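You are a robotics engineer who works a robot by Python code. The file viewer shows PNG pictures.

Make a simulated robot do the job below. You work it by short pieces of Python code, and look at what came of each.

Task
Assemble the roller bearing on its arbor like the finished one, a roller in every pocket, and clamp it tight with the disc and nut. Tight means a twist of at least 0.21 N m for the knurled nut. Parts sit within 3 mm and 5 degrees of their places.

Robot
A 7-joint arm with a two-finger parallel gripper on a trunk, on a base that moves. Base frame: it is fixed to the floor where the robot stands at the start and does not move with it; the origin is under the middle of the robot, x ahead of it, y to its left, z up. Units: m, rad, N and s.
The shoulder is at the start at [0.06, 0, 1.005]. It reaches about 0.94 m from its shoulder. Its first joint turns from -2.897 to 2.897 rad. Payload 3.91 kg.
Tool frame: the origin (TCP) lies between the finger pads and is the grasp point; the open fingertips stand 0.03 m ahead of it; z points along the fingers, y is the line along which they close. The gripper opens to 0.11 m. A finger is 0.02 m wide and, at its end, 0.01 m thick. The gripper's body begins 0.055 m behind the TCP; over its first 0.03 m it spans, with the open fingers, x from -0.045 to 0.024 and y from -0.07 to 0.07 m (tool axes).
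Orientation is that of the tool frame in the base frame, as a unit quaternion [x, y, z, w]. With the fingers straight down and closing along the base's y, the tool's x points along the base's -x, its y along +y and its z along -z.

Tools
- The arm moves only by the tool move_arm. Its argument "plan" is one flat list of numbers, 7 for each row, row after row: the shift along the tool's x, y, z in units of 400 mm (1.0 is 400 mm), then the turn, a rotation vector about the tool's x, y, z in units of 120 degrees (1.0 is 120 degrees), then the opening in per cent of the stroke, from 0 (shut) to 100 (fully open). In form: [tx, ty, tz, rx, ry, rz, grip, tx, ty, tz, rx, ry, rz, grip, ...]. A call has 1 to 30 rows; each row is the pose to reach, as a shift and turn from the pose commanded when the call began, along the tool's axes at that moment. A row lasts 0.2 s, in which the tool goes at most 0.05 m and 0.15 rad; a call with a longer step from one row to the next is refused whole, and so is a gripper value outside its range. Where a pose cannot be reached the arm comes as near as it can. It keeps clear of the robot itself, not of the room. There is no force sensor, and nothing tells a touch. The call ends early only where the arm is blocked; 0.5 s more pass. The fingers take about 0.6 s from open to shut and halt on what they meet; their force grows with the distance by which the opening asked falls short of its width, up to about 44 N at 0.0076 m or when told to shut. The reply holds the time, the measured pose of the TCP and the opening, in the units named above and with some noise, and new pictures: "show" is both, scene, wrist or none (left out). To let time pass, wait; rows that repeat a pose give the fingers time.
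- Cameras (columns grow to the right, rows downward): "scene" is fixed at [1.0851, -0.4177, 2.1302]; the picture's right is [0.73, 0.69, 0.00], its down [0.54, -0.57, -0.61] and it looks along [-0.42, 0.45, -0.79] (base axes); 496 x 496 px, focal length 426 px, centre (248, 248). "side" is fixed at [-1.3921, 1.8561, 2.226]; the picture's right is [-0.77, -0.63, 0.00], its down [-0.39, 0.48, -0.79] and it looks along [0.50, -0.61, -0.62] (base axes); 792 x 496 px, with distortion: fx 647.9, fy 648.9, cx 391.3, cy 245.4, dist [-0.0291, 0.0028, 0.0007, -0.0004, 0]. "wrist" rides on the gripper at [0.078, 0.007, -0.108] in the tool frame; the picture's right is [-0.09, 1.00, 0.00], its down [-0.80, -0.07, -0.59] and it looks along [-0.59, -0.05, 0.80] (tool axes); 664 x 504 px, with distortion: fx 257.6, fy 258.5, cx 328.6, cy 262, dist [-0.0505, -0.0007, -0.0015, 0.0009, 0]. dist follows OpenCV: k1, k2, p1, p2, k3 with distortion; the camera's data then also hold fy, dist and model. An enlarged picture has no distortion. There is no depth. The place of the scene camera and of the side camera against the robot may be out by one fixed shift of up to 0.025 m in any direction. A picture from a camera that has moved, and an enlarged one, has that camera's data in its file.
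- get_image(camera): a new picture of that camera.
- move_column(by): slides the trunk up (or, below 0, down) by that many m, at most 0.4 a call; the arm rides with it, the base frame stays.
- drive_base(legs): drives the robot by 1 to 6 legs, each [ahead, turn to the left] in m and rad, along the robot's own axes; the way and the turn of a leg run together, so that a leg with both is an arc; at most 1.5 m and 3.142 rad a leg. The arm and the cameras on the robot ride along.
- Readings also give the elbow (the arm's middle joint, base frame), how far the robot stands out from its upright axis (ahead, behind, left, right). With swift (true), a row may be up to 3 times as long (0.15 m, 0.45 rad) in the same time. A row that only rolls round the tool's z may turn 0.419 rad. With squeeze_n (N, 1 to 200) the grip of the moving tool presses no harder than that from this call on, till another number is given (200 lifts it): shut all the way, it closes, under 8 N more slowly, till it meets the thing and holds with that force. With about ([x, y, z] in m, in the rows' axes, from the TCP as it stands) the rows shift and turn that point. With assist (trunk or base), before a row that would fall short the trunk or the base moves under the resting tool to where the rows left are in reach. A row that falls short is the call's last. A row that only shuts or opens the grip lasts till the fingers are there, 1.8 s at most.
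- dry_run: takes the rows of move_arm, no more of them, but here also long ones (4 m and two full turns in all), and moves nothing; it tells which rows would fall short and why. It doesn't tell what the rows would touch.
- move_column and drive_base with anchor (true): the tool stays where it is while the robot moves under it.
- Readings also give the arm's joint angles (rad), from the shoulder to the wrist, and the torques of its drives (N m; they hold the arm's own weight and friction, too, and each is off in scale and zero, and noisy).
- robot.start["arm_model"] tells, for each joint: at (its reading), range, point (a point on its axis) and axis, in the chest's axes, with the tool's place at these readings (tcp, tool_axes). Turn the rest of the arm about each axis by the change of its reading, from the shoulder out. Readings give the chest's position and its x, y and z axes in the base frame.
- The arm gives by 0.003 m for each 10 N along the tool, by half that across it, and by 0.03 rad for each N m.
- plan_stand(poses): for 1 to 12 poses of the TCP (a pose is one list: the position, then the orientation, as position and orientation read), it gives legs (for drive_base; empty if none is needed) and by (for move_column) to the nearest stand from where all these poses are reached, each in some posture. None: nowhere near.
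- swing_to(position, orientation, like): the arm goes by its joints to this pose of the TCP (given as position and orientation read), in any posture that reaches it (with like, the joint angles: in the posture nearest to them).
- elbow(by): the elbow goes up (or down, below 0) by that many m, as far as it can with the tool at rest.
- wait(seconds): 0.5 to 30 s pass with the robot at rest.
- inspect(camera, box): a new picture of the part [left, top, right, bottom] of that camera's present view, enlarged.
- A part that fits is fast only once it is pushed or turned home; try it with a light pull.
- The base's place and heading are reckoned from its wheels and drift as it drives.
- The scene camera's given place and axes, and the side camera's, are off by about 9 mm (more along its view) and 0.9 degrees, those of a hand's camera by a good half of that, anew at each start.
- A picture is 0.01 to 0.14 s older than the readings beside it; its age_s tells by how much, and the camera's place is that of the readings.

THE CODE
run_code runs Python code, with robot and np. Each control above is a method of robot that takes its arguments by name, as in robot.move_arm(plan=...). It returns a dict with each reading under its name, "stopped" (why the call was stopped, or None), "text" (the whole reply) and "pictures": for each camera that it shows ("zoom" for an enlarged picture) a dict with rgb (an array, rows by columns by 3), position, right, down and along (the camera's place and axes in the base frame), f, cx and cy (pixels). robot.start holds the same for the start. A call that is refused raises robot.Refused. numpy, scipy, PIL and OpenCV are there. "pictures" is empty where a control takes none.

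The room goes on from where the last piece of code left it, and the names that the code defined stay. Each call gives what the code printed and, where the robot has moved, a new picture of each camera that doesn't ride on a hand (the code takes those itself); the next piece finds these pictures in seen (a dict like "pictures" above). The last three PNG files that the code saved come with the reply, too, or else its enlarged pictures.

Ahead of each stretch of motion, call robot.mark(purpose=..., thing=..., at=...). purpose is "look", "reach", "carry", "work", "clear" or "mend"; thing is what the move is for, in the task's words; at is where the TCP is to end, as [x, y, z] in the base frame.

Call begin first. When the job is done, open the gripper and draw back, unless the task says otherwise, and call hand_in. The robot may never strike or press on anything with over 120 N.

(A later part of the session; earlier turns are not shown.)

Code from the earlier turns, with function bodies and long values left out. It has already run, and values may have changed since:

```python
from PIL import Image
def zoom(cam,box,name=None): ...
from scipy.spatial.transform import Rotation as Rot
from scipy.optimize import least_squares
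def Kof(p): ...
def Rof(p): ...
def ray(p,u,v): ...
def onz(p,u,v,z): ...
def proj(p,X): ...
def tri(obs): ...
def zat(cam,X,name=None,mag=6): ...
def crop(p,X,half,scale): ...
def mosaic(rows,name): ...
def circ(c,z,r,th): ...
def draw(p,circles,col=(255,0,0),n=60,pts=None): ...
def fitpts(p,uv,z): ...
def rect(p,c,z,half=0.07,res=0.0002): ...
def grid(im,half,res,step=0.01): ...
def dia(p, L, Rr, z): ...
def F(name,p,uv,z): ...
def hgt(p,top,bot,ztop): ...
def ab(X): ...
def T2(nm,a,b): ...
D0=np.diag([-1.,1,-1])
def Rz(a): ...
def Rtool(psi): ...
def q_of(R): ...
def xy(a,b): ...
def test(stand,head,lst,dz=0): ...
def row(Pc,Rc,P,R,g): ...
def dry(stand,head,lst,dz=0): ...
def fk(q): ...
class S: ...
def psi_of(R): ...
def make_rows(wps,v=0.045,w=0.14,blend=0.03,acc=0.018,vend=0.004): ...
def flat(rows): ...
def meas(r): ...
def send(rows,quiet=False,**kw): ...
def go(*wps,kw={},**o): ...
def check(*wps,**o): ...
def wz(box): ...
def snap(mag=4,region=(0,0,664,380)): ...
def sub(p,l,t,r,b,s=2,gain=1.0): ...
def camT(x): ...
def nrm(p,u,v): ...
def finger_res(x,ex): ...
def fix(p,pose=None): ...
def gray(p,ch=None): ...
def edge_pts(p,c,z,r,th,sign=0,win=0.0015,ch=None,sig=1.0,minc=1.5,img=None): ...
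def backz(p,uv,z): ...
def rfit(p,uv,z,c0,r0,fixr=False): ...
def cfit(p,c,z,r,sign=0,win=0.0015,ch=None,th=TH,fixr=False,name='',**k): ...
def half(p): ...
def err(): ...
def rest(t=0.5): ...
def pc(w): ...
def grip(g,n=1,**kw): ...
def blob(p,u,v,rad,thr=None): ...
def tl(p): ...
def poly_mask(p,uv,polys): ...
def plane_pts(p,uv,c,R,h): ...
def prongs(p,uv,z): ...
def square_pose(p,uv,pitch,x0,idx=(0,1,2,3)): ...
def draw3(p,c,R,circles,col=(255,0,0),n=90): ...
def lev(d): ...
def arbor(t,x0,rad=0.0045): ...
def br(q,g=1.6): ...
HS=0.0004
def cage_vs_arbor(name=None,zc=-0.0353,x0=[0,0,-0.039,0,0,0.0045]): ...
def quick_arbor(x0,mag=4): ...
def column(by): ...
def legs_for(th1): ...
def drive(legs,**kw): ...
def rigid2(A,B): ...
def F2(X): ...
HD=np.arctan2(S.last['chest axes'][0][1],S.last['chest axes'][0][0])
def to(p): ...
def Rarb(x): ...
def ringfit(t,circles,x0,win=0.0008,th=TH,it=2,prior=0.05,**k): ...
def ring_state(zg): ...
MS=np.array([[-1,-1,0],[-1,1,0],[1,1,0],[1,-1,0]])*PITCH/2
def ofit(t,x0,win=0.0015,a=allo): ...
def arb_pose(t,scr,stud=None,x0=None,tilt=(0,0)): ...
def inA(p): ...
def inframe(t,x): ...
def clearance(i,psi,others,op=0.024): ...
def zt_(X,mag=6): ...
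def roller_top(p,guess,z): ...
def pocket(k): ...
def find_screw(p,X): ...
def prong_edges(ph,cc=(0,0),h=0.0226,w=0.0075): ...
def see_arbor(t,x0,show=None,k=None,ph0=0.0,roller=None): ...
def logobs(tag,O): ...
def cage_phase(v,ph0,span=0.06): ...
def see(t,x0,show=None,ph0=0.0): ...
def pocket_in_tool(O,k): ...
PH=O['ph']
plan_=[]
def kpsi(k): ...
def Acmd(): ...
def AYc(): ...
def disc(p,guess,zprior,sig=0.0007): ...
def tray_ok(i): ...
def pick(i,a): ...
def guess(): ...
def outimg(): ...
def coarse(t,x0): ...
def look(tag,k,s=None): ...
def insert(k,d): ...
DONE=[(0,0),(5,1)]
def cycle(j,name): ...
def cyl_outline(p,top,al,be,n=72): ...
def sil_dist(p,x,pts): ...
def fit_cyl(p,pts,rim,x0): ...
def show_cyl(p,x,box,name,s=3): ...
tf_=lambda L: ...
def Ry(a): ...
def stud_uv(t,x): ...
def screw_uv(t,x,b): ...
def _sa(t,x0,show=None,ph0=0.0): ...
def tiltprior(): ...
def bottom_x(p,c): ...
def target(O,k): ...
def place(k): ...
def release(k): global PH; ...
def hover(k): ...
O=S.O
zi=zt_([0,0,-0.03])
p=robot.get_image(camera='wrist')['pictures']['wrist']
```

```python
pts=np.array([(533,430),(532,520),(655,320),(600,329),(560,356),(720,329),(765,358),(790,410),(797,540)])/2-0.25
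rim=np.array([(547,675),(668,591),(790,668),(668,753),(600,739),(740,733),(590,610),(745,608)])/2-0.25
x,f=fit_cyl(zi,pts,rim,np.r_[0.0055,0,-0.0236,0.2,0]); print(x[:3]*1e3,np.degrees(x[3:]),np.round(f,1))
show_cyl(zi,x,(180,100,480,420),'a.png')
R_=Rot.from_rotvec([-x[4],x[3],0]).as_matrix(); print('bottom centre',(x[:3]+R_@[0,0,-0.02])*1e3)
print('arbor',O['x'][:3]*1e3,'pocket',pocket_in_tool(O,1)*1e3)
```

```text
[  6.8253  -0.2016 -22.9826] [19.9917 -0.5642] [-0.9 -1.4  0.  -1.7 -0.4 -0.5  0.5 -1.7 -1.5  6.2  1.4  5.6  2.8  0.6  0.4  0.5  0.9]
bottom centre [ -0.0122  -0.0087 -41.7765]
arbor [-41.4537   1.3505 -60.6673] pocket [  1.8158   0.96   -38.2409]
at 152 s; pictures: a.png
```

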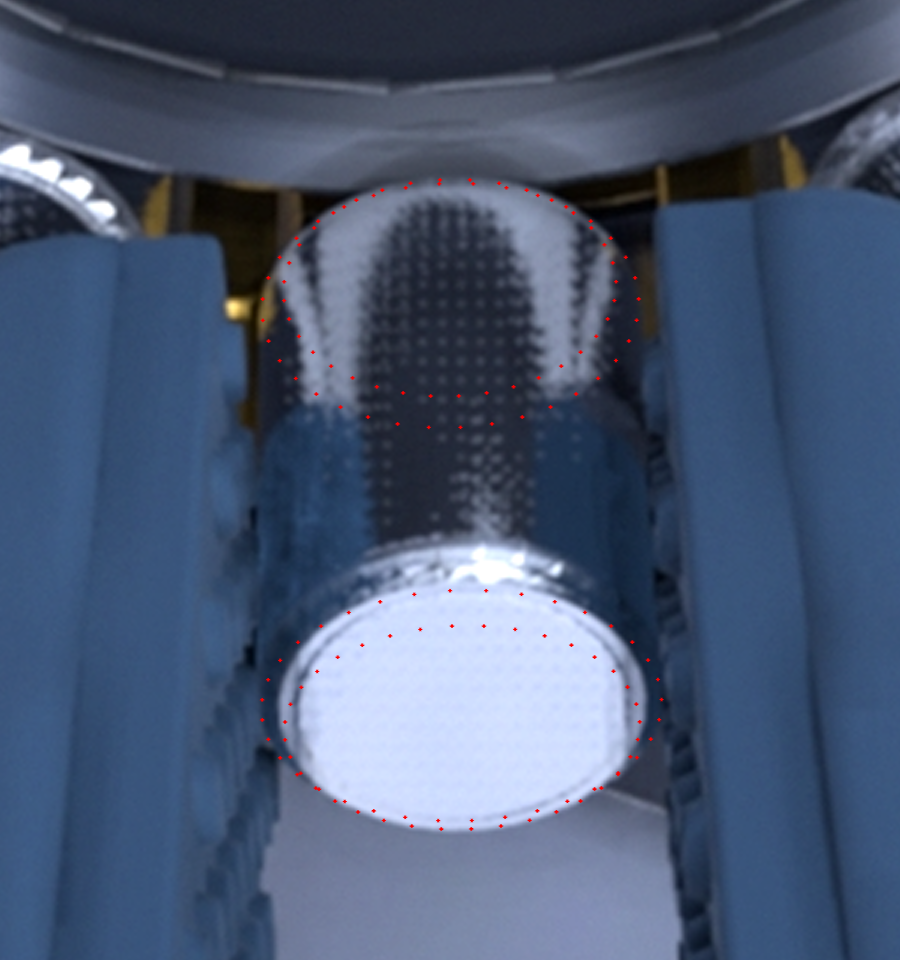

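```python
def fit_cyl0(p,pts,rim,x0):
    def f(x):
        R=Rot.from_rotvec([-x[4],x[3],0]).as_matrix(); n=R[:,2]
        # back-project rim points on the top plane
        d=(rim[:,0:1]-p['cx'])/p['f']*np.array(p['right'])+(rim[:,1:2]-p['cy'])/p['f']*np.array(p['down'])+np.array(p['along'])
        t=((x[:3]-p['position'])@n)/(d@n); X=p['position']+d*t[:,None]
        return np.r_[sil_dist(p,x,pts),(np.linalg.norm(X-x[:3],axis=1)-0.0063)*9500]
    s=least_squares(f,x0,x_scale=[1e-3]*3+[0.02]*2,jac=lambda x:np.array([(f(x+e)-f(x-e))/(2*e.sum()) for e in np.diag([5e-5]*3+[2e-3]*2)]).T); return s.x,s.fun
x,f=fit_cyl0(zi,pts,rim,np.r_[0.0055,0,-0.0236,0.2,0]); print(x[:3]*1e3,np.degrees(x[3:]),np.round(f,1))
show_cyl(zi,x,(180,100,480,420),'a.png')
R_=Rot.from_rotvec([-x[4],x[3],0]).as_matrix(); print('bottom centre',(x[:3]+R_@[0,0,-0.02])*1e3)
Image.fromarray(O['im']).save('b.png'); print(O['im'].shape)
```

```text
[  4.5342  -0.1184 -20.9363] [14.1977 -0.3819] [-0.4 -0.5  0.7 -0.9 -0.2  0.3  0.5 -1.2 -0.6 -1.  -0.1 -0.2  1.  -0.3 -1.3  0.1 -0.2]
bottom centre [ -0.3711   0.0135 -40.3249]
(1200, 1800, 3)
at 152 s; pictures: a.png, b.png
```

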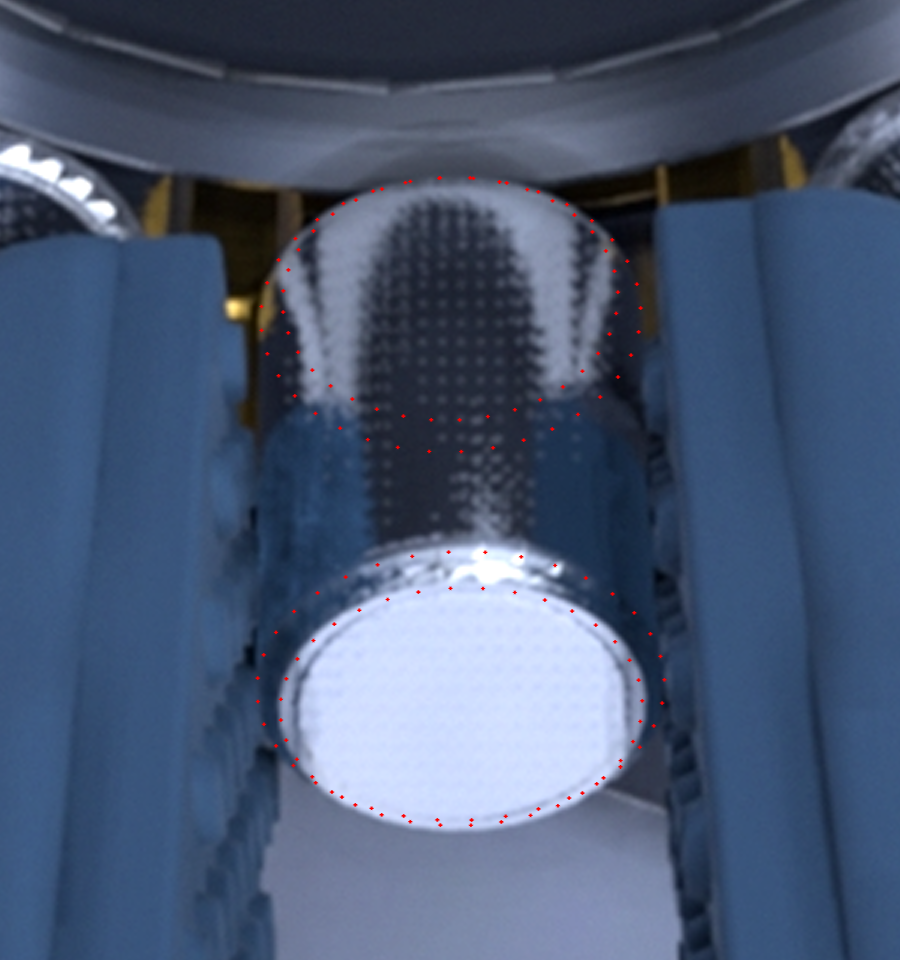

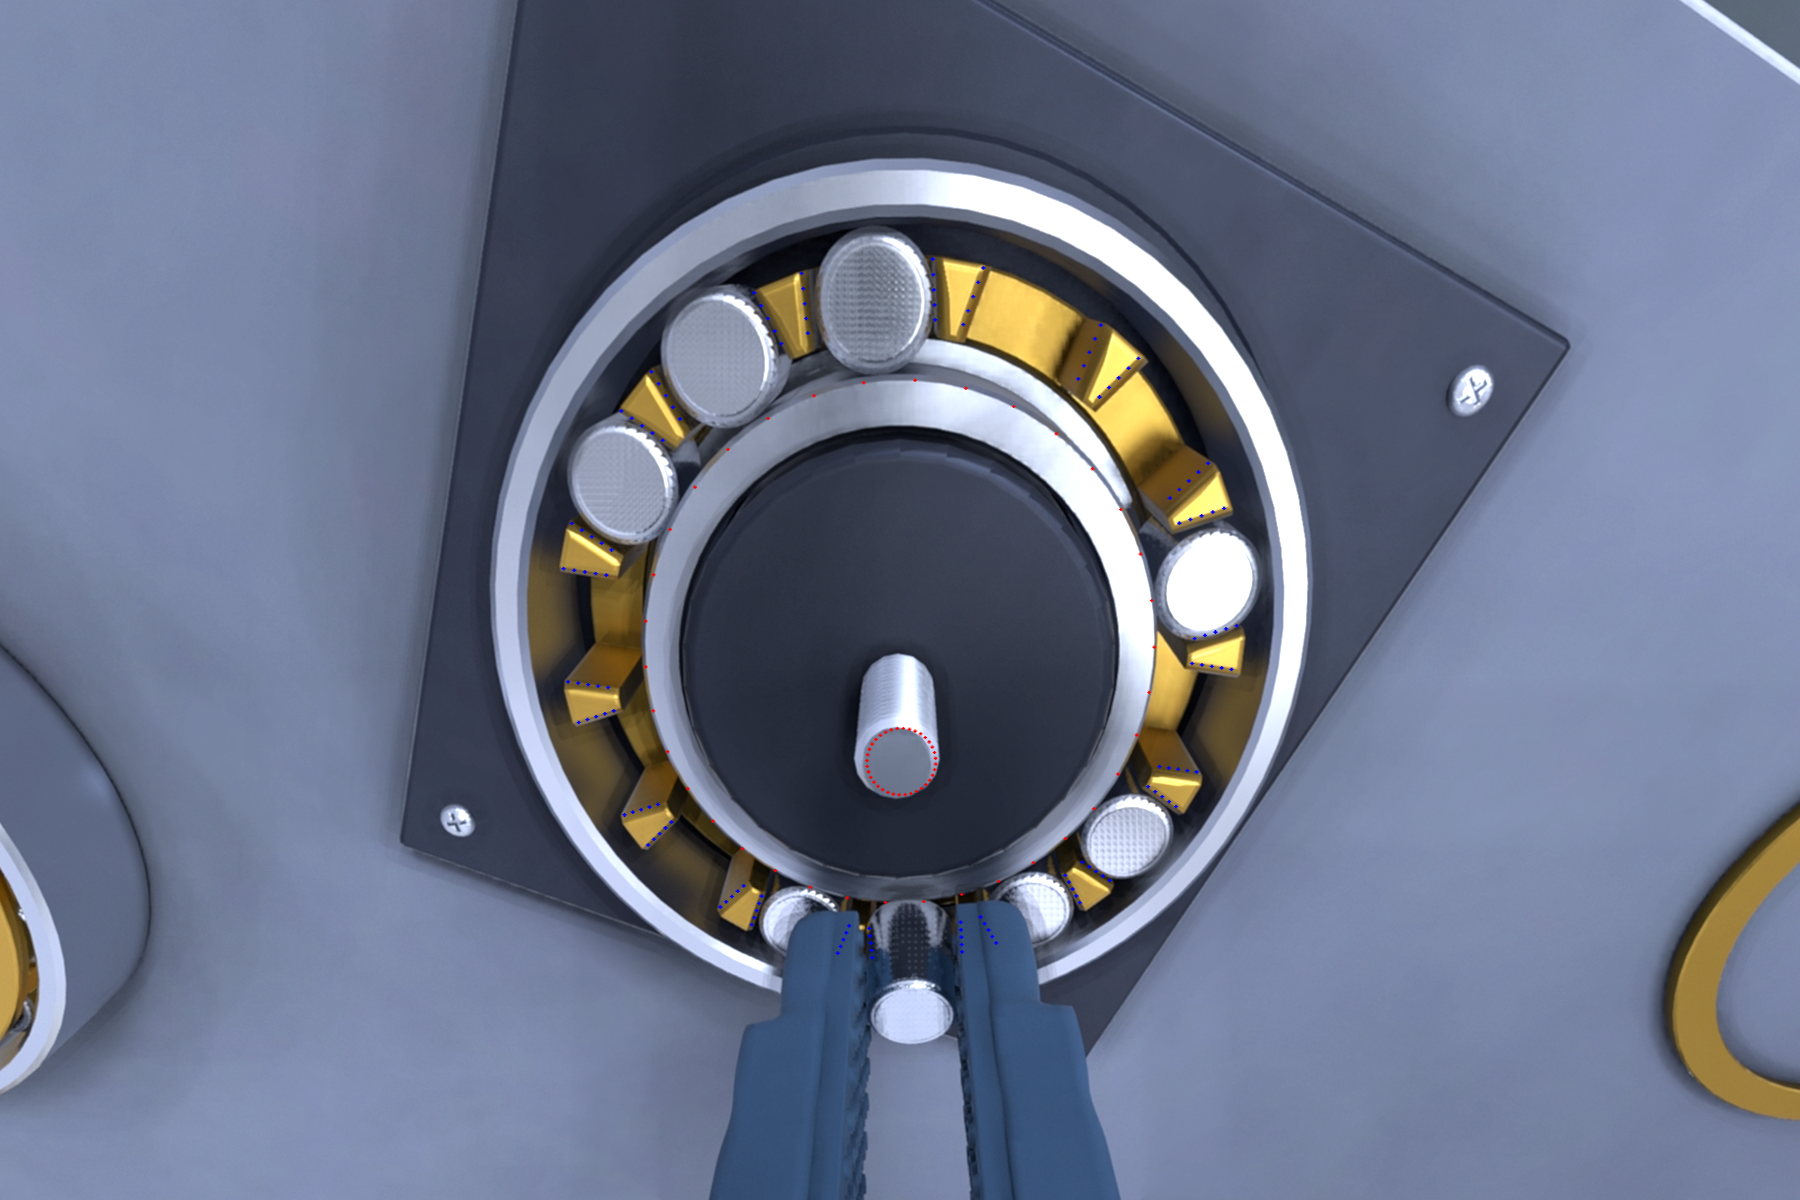

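```python
XC=x.copy(); k=1
psiM=psi_of(S.R); alM=XC[3]
bot=XC[:3]+Rot.from_rotvec([-XC[4],XC[3],0]).as_matrix()@[0,0,-0.02]
a=AYc()+PH+k*2*np.pi/14; A=Acmd()
Bw=np.r_[A[:2]+0.0433*np.array([np.cos(a),np.sin(a)]),A[2]-HS+0.0295]
def Rt(al): return Rz(psiM)@Ry(-al)@D0
def Pt(B,al): return B-Rz(psiM)@Ry(-al)@bot
print(Ry(0.1)@[0,0,1], np.abs(Rt(0)-S.R).max(), S.P, Pt(Bw,0),Pt(Bw,alM))
rows=[(S.P+[0,0,0.008],S.R,0),(Pt(Bw,alM/2),Rt(alM/2),0),(Pt(Bw,alM),Rt(alM),0)]
print(robot.dry_run(plan=flat(rows))['text'][:300])
robot.mark(purpose='mend',thing='roller',at=[float(v) for v in rows[-1][0]])
send(rows)
def tlv(p): return fix(p,(np.zeros(3),Rz(-psiM)@S.R))
def lookT():
    s=snap(4,(110,0,560,300)); t=tlv(s); g=np.r_[Rz(-psiM)@(Acmd()-S.P),0.002,0.004,AYc()-psiM]
    O=see(t,coarse(t,g),'x',ph0=PH); O['s']=s; return O
O=lookT(); Image.fromarray(O['im']).save('b.png')
zi=zt_([0,0,-0.03]); Image.fromarray(br(zi,1.3)['rgb']).resize((1328,1008),Image.LANCZOS).save('a.png')
```

```text
[0.0998 0.     0.995 ] 1.1102230246251565e-16 [0.4838 0.4552 0.8652] [0.4858 0.4578 0.8767] [0.4787 0.4509 0.8755]
every row is in reach
t=152.9 n 3 cmd [0.4787 0.4509 0.8755] err mm [ 0.7 -3.4  2.6] rot mrad [-2.1 -1.8 -4.4] w 0.0126 q [0.806, 0.436, 0.195, 2.065, 0.267, 0.548, -1.33] tq [0.47, -10.74, 1.16, -8.39, 0.26, 0.14, 0.1] chest [-0.0234, 0.5442, 1.0029] 
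   screws [1, 3] res 0.00 [ -33.2    1.4  -68.     2.     4.  -469.1] stud [ 0.06 -0.38] inner [ 0.38 -0.07] 71.0 ph 1.53
at 153 s; pictures: scene, side, b.png, a.png
```

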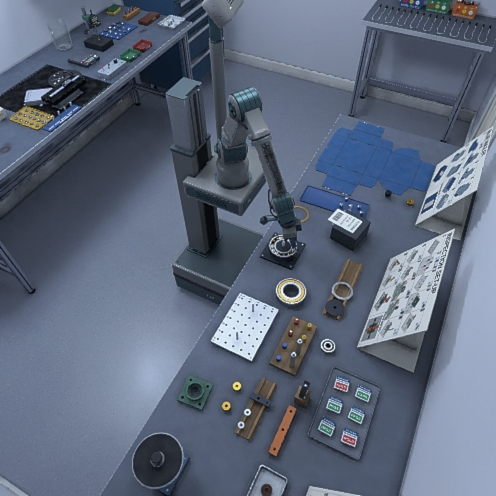

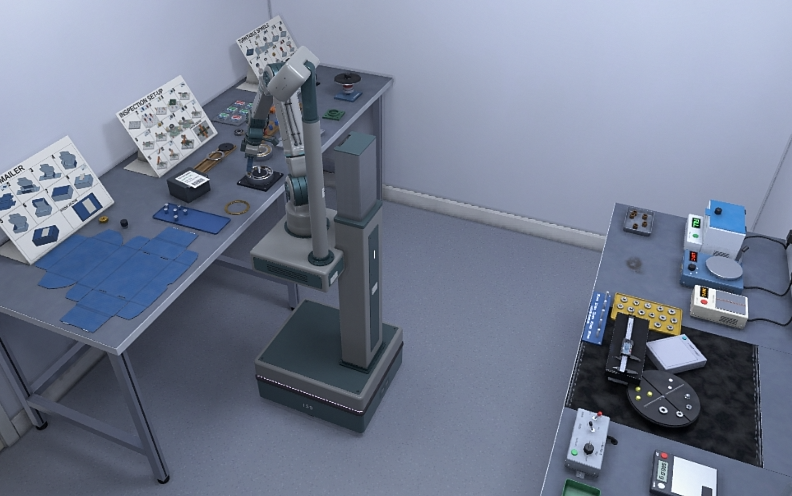

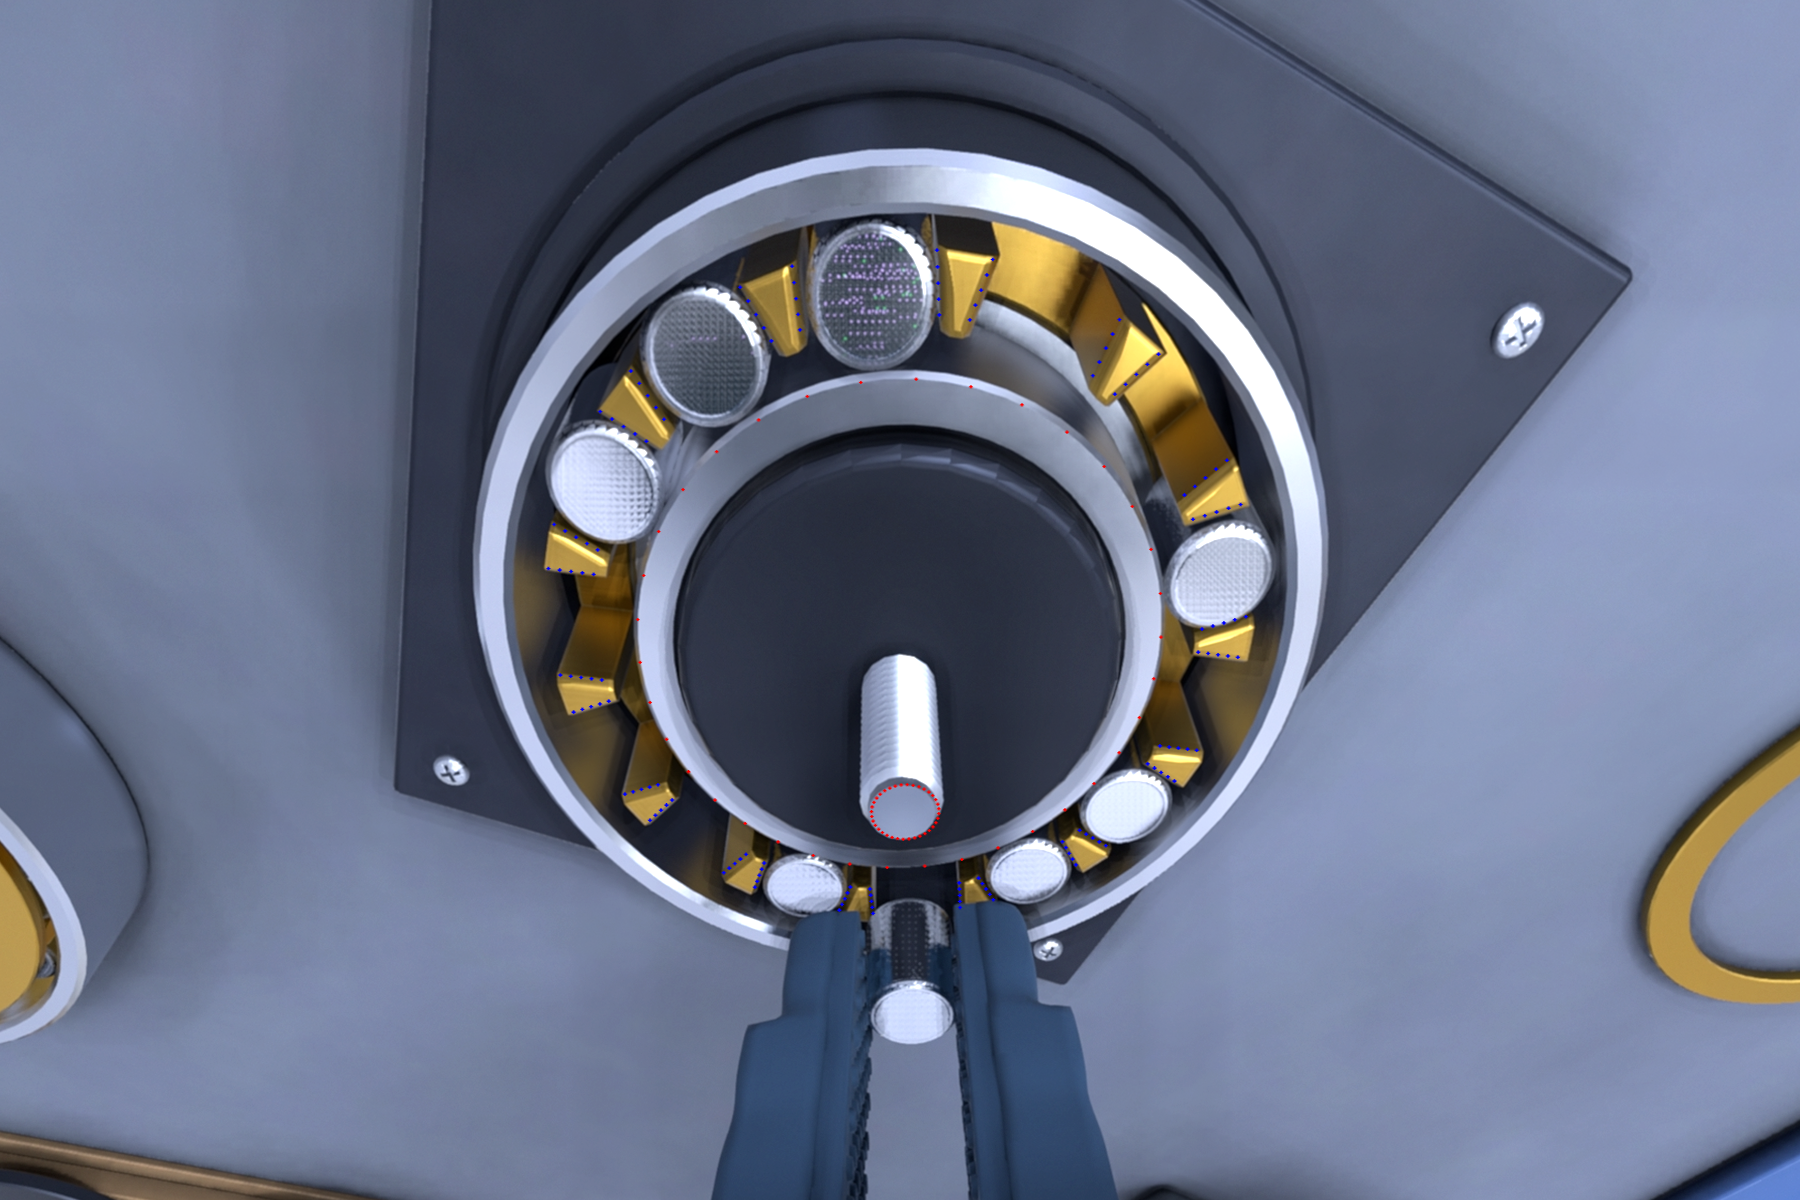

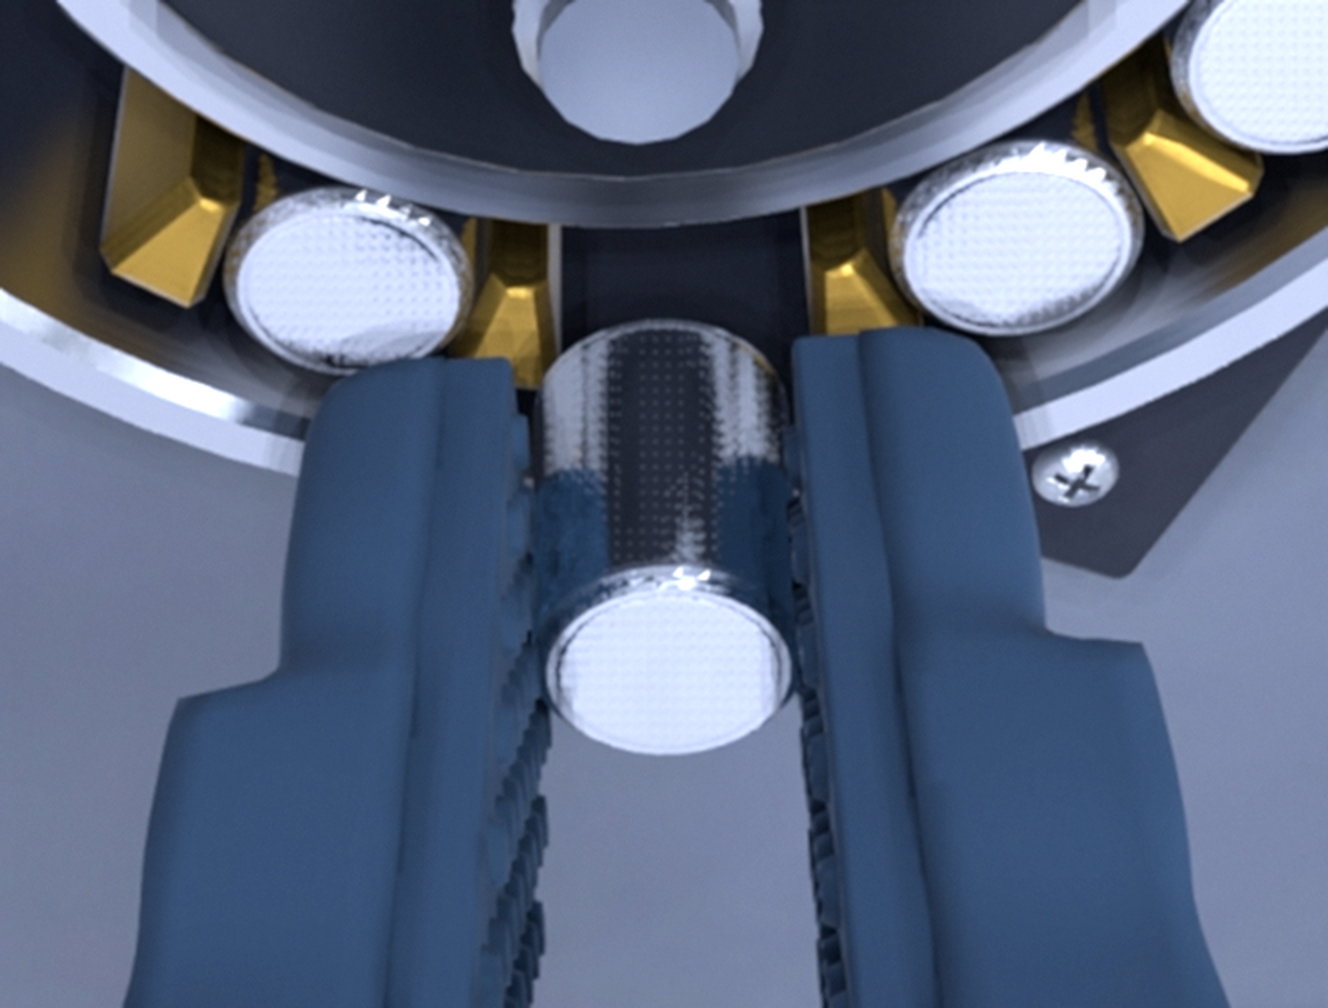

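```python
print(MS)
botL=Ry(-alM)@bot
print('bottom',botL*1e3,'pocket',pocket_in_tool(O,1)*1e3,'target',target(O,1)*1e3,O['cc'],O['ph'])
```

```text
[[-0.06 -0.06  0.  ]
 [-0.06  0.06  0.  ]
 [ 0.06  0.06  0.  ]
 [ 0.06 -0.06  0.  ]]
bottom [  9.5307   0.0135 -39.1842] pocket [ 10.0516   1.1947 -45.5479] target [ 10.5      1.1976 -45.5497] [-0.0001 -0.0006] 0.026652082606115353
at 153 s; pictures: none, as the robot has not moved
```

```python
t=tlv(O['s']); x0=O['x']
scr={i:screw_uv(t,x0,find_screw(t,x0[:3]+Rarb(x0)@MS[i]))[0] for i in (1,3)}
scr[2]=screw_uv(t,x0,np.array([1047.,950.]))[0]; print(scr, proj(t,x0[:3]+Rarb(x0)@MS[2]))
su=stud_uv(t,x0); 
for st_ in (None,su):
    x3,e=arb_pose(t,scr,st_,x0,tuple(x0[3:5])); print(np.round(x3*1e3,2),e)
print(np.round(x0*1e3,2))
Pm,Rm=meas(S.last); print('tilt by reading',Rz(-psiM)@Rot.from_matrix(S.R@Rm.T).as_rotvec()*1e3)
```

```text
{1: array([1519.1799,  332.6726]), 3: array([450.4498, 771.7103]), 2: array([1047.8413,  950.9179])} [[1047.8798  950.7354]]
[ -33.22    1.42  -67.97    2.41    3.63 -468.93] 0.05792984439403881
[ -33.22    1.29  -67.98    5.85    2.72 -467.64] 0.4104817350036001
[ -33.22    1.43  -67.97    2.      4.   -469.08]
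tilt by reading [ 2.7595 -0.208   4.4369]
at 153 s; pictures: none, as the robot has not moved
```

```python
def levM(d): return Rz(psiM)@np.array(d,float)
def resT(O):
    r_=(target(O,1)-botL)[:2]; hb=botL[2]-(O['x'][2]-HS); n=(Rz(-psiM)@(S.P-Acmd())+O['x'][:3])[:2]
    print('residual',np.round(r_*1e3,2),'noise',np.round(n*1e3,2),'bottom %.1f'%(hb*1e3)); return r_,hb,n
r_,hb,n=resT(O); d=r_-0.12*n
send([(S.P+levM([d[0]-0.0001,d[1],0.0268-hb]),S.R,S.g)])
O=lookT(); r_,hb,n=resT(O)
zi=zt_([0,0,-0.03]); Image.fromarray(br(zi,1.3)['rgb']).resize((1328,1008),Image.LANCZOS).save('a.png')
```

```text
residual [0.97 1.18] noise [0.55 2.  ] bottom 29.2
t=153.4 n 1 cmd [0.4787 0.4521 0.8731] err mm [-0.6 -3.6  1.4] rot mrad [-2.1 -1.8 -4.4] w 0.0126 q [0.803, 0.442, 0.195, 2.068, 0.267, 0.539, -1.326] tq [0.57, -11.16, 0.73, -8.26, 0.19, 0.08, 0.1] chest [-0.0233, 0.5438, 1.0029] 
   screws [1, 3] res 0.00 [ -34.6    0.3  -64.6    2.     4.  -468.6] stud [-0.04 -0.32] inner [ 0.33 -0.05] 71.0 ph 1.50
residual [-0.45  0.13] noise [-0.02  1.82] bottom 25.8
at 153 s; pictures: scene, side, a.png
```

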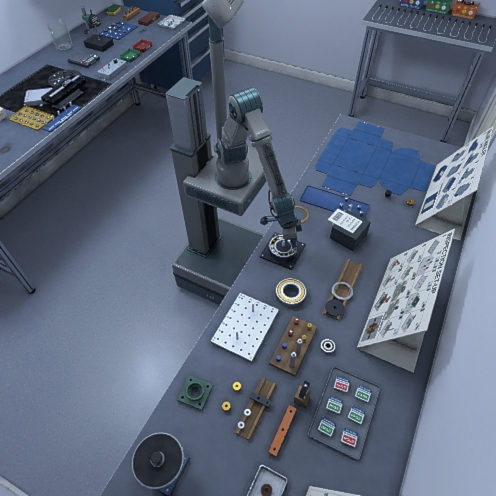

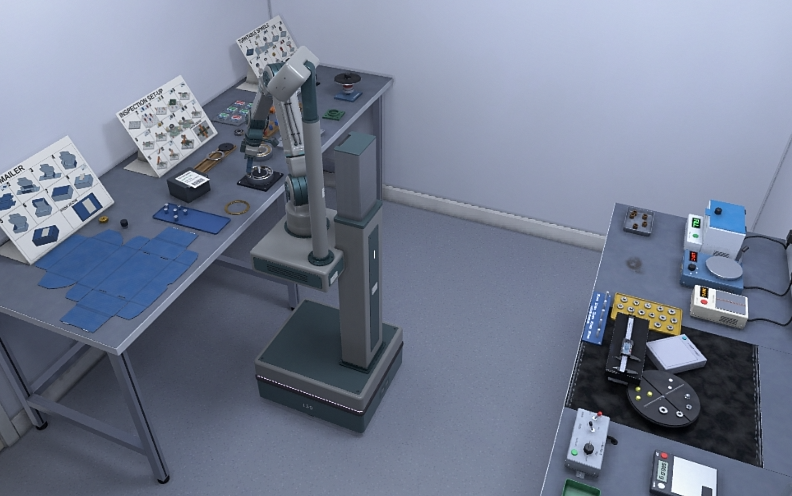

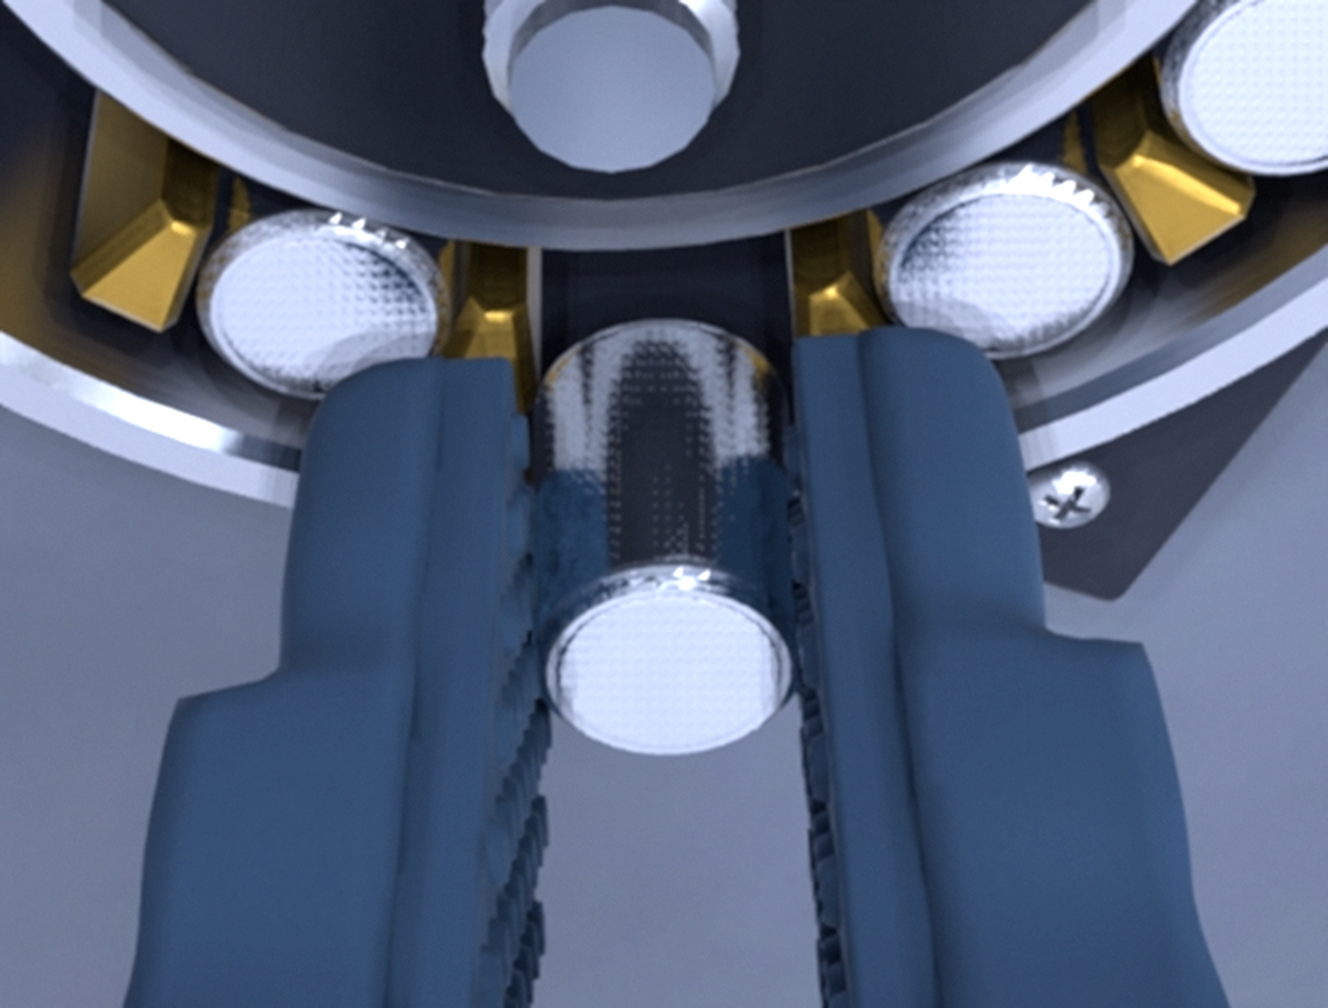

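```python
tq0=np.array(S.last['joint torques'])
send([(S.P+levM([-0.0006,-0.0001,0.0180-hb]),S.R,S.g)])
O=lookT(); r_,hb,n=resT(O); print(np.array(S.last['joint torques'])-tq0)
zi=zt_([0,0,-0.03]); Image.fromarray(br(zi,1.3)['rgb']).resize((1328,1008),Image.LANCZOS).save('a.png')
```

```text
t=153.8 n 1 cmd [0.4783 0.4516 0.8653] err mm [ 0.7 -1.2  2.2] rot mrad [-2.1 -1.8 -4.4] w 0.0126 q [0.805, 0.457, 0.199, 2.073, 0.271, 0.518, -1.332] tq [1.03, -11.27, 1.33, -7.5, 0.36, -0.05, 0.03] chest [-0.0245, 0.5435, 1.0037] 
   screws [1, 3] res 0.00 [ -34.7   -0.6  -56.6    2.     4.  -468.9] stud [-0.05 -0.38] inner [ 0.36 -0.05] 71.1 ph 1.55
residual [-0.54 -0.69] noise [-0.71  0.84] bottom 17.8
[ 0.46 -0.11  0.6   0.76  0.17 -0.13 -0.07]
at 154 s; pictures: scene, side, a.png
```

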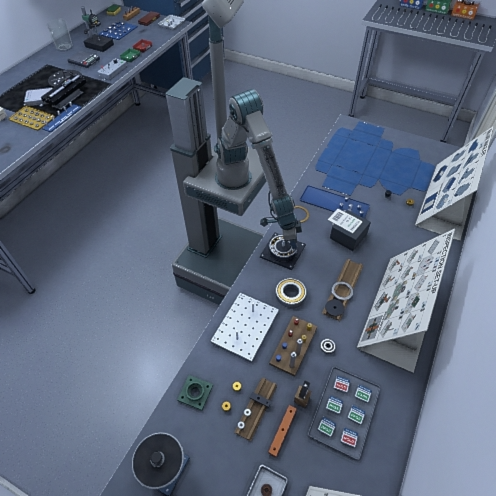

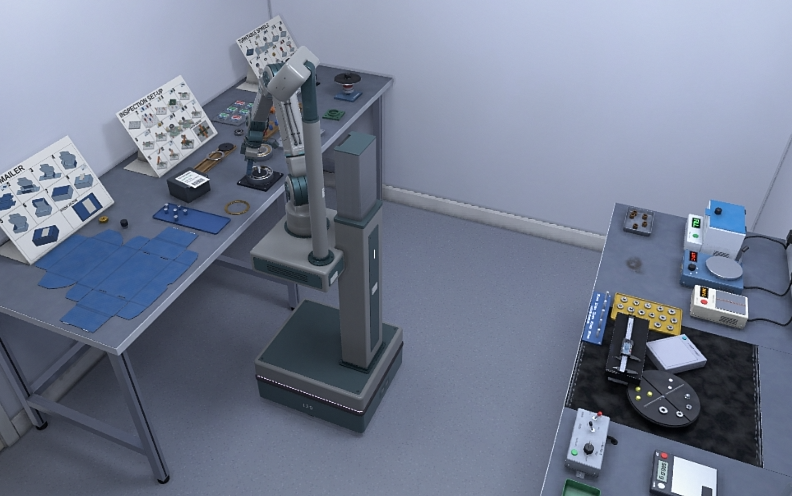

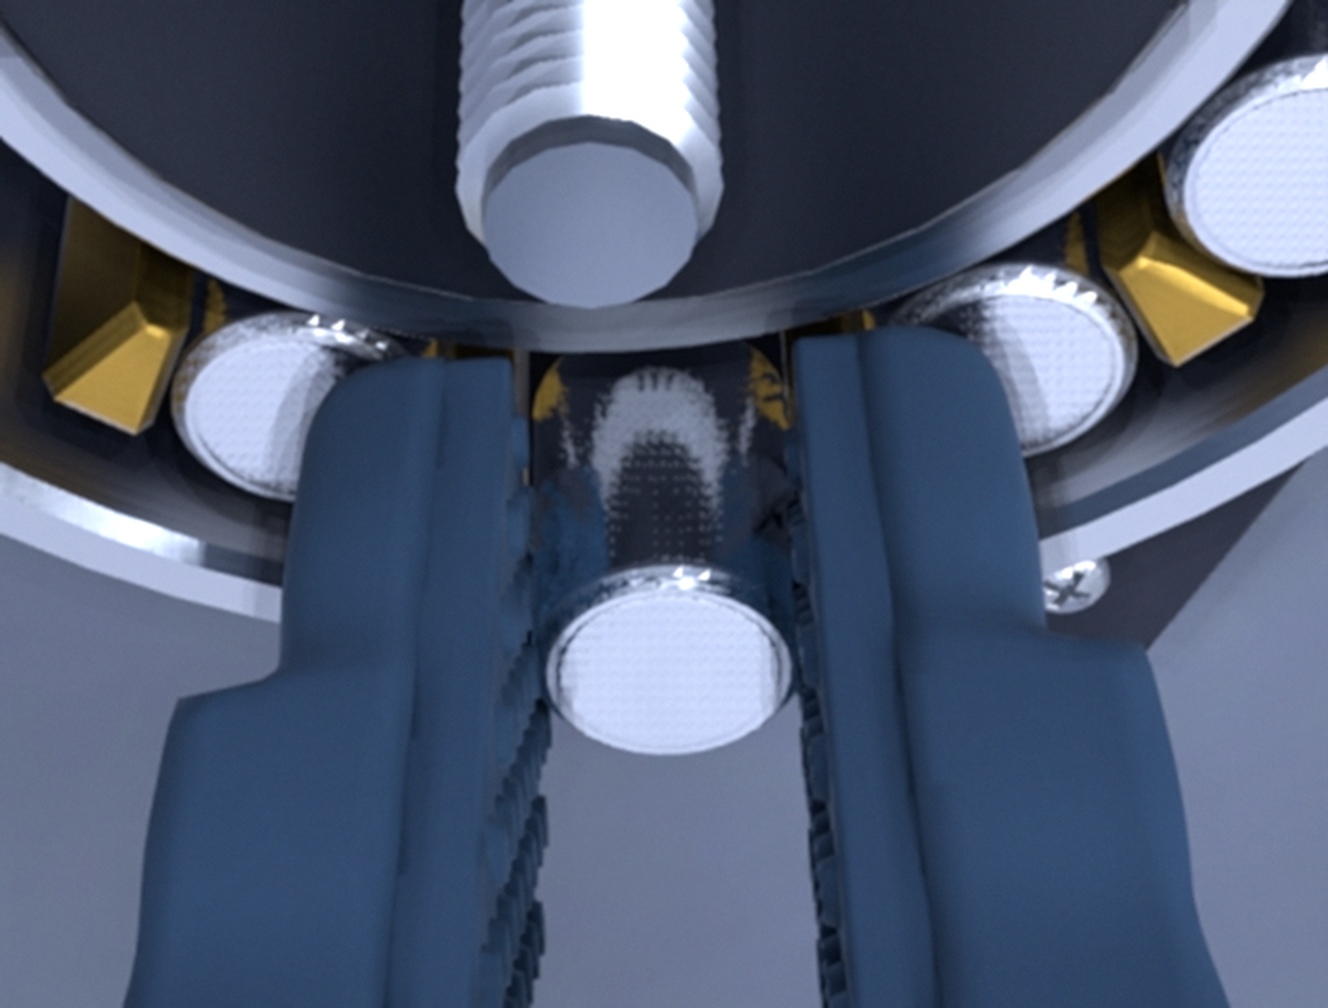

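```python
robot.mark(purpose='clear',thing='roller',at=[float(S.P[0]),float(S.P[1]),0.915])
grip(pc(0.024),quiet=True)
O=lookT(); Image.fromarray(O['im']).save('b.png')
zi=zt_([0,0,-0.035]); Image.fromarray(br(zi,1.3)['rgb']).resize((1328,1008),Image.LANCZOS).save('a.png')
print(S.last['width'])
```

```text
screws [1, 3] res 0.00 [ -34.7   -0.6  -56.7    2.     4.  -469.3] stud [-0.03 -0.4 ] inner [ 0.41 -0.06] 71.1 ph 1.71
0.0238
at 154 s; pictures: scene, side, b.png, a.png
```

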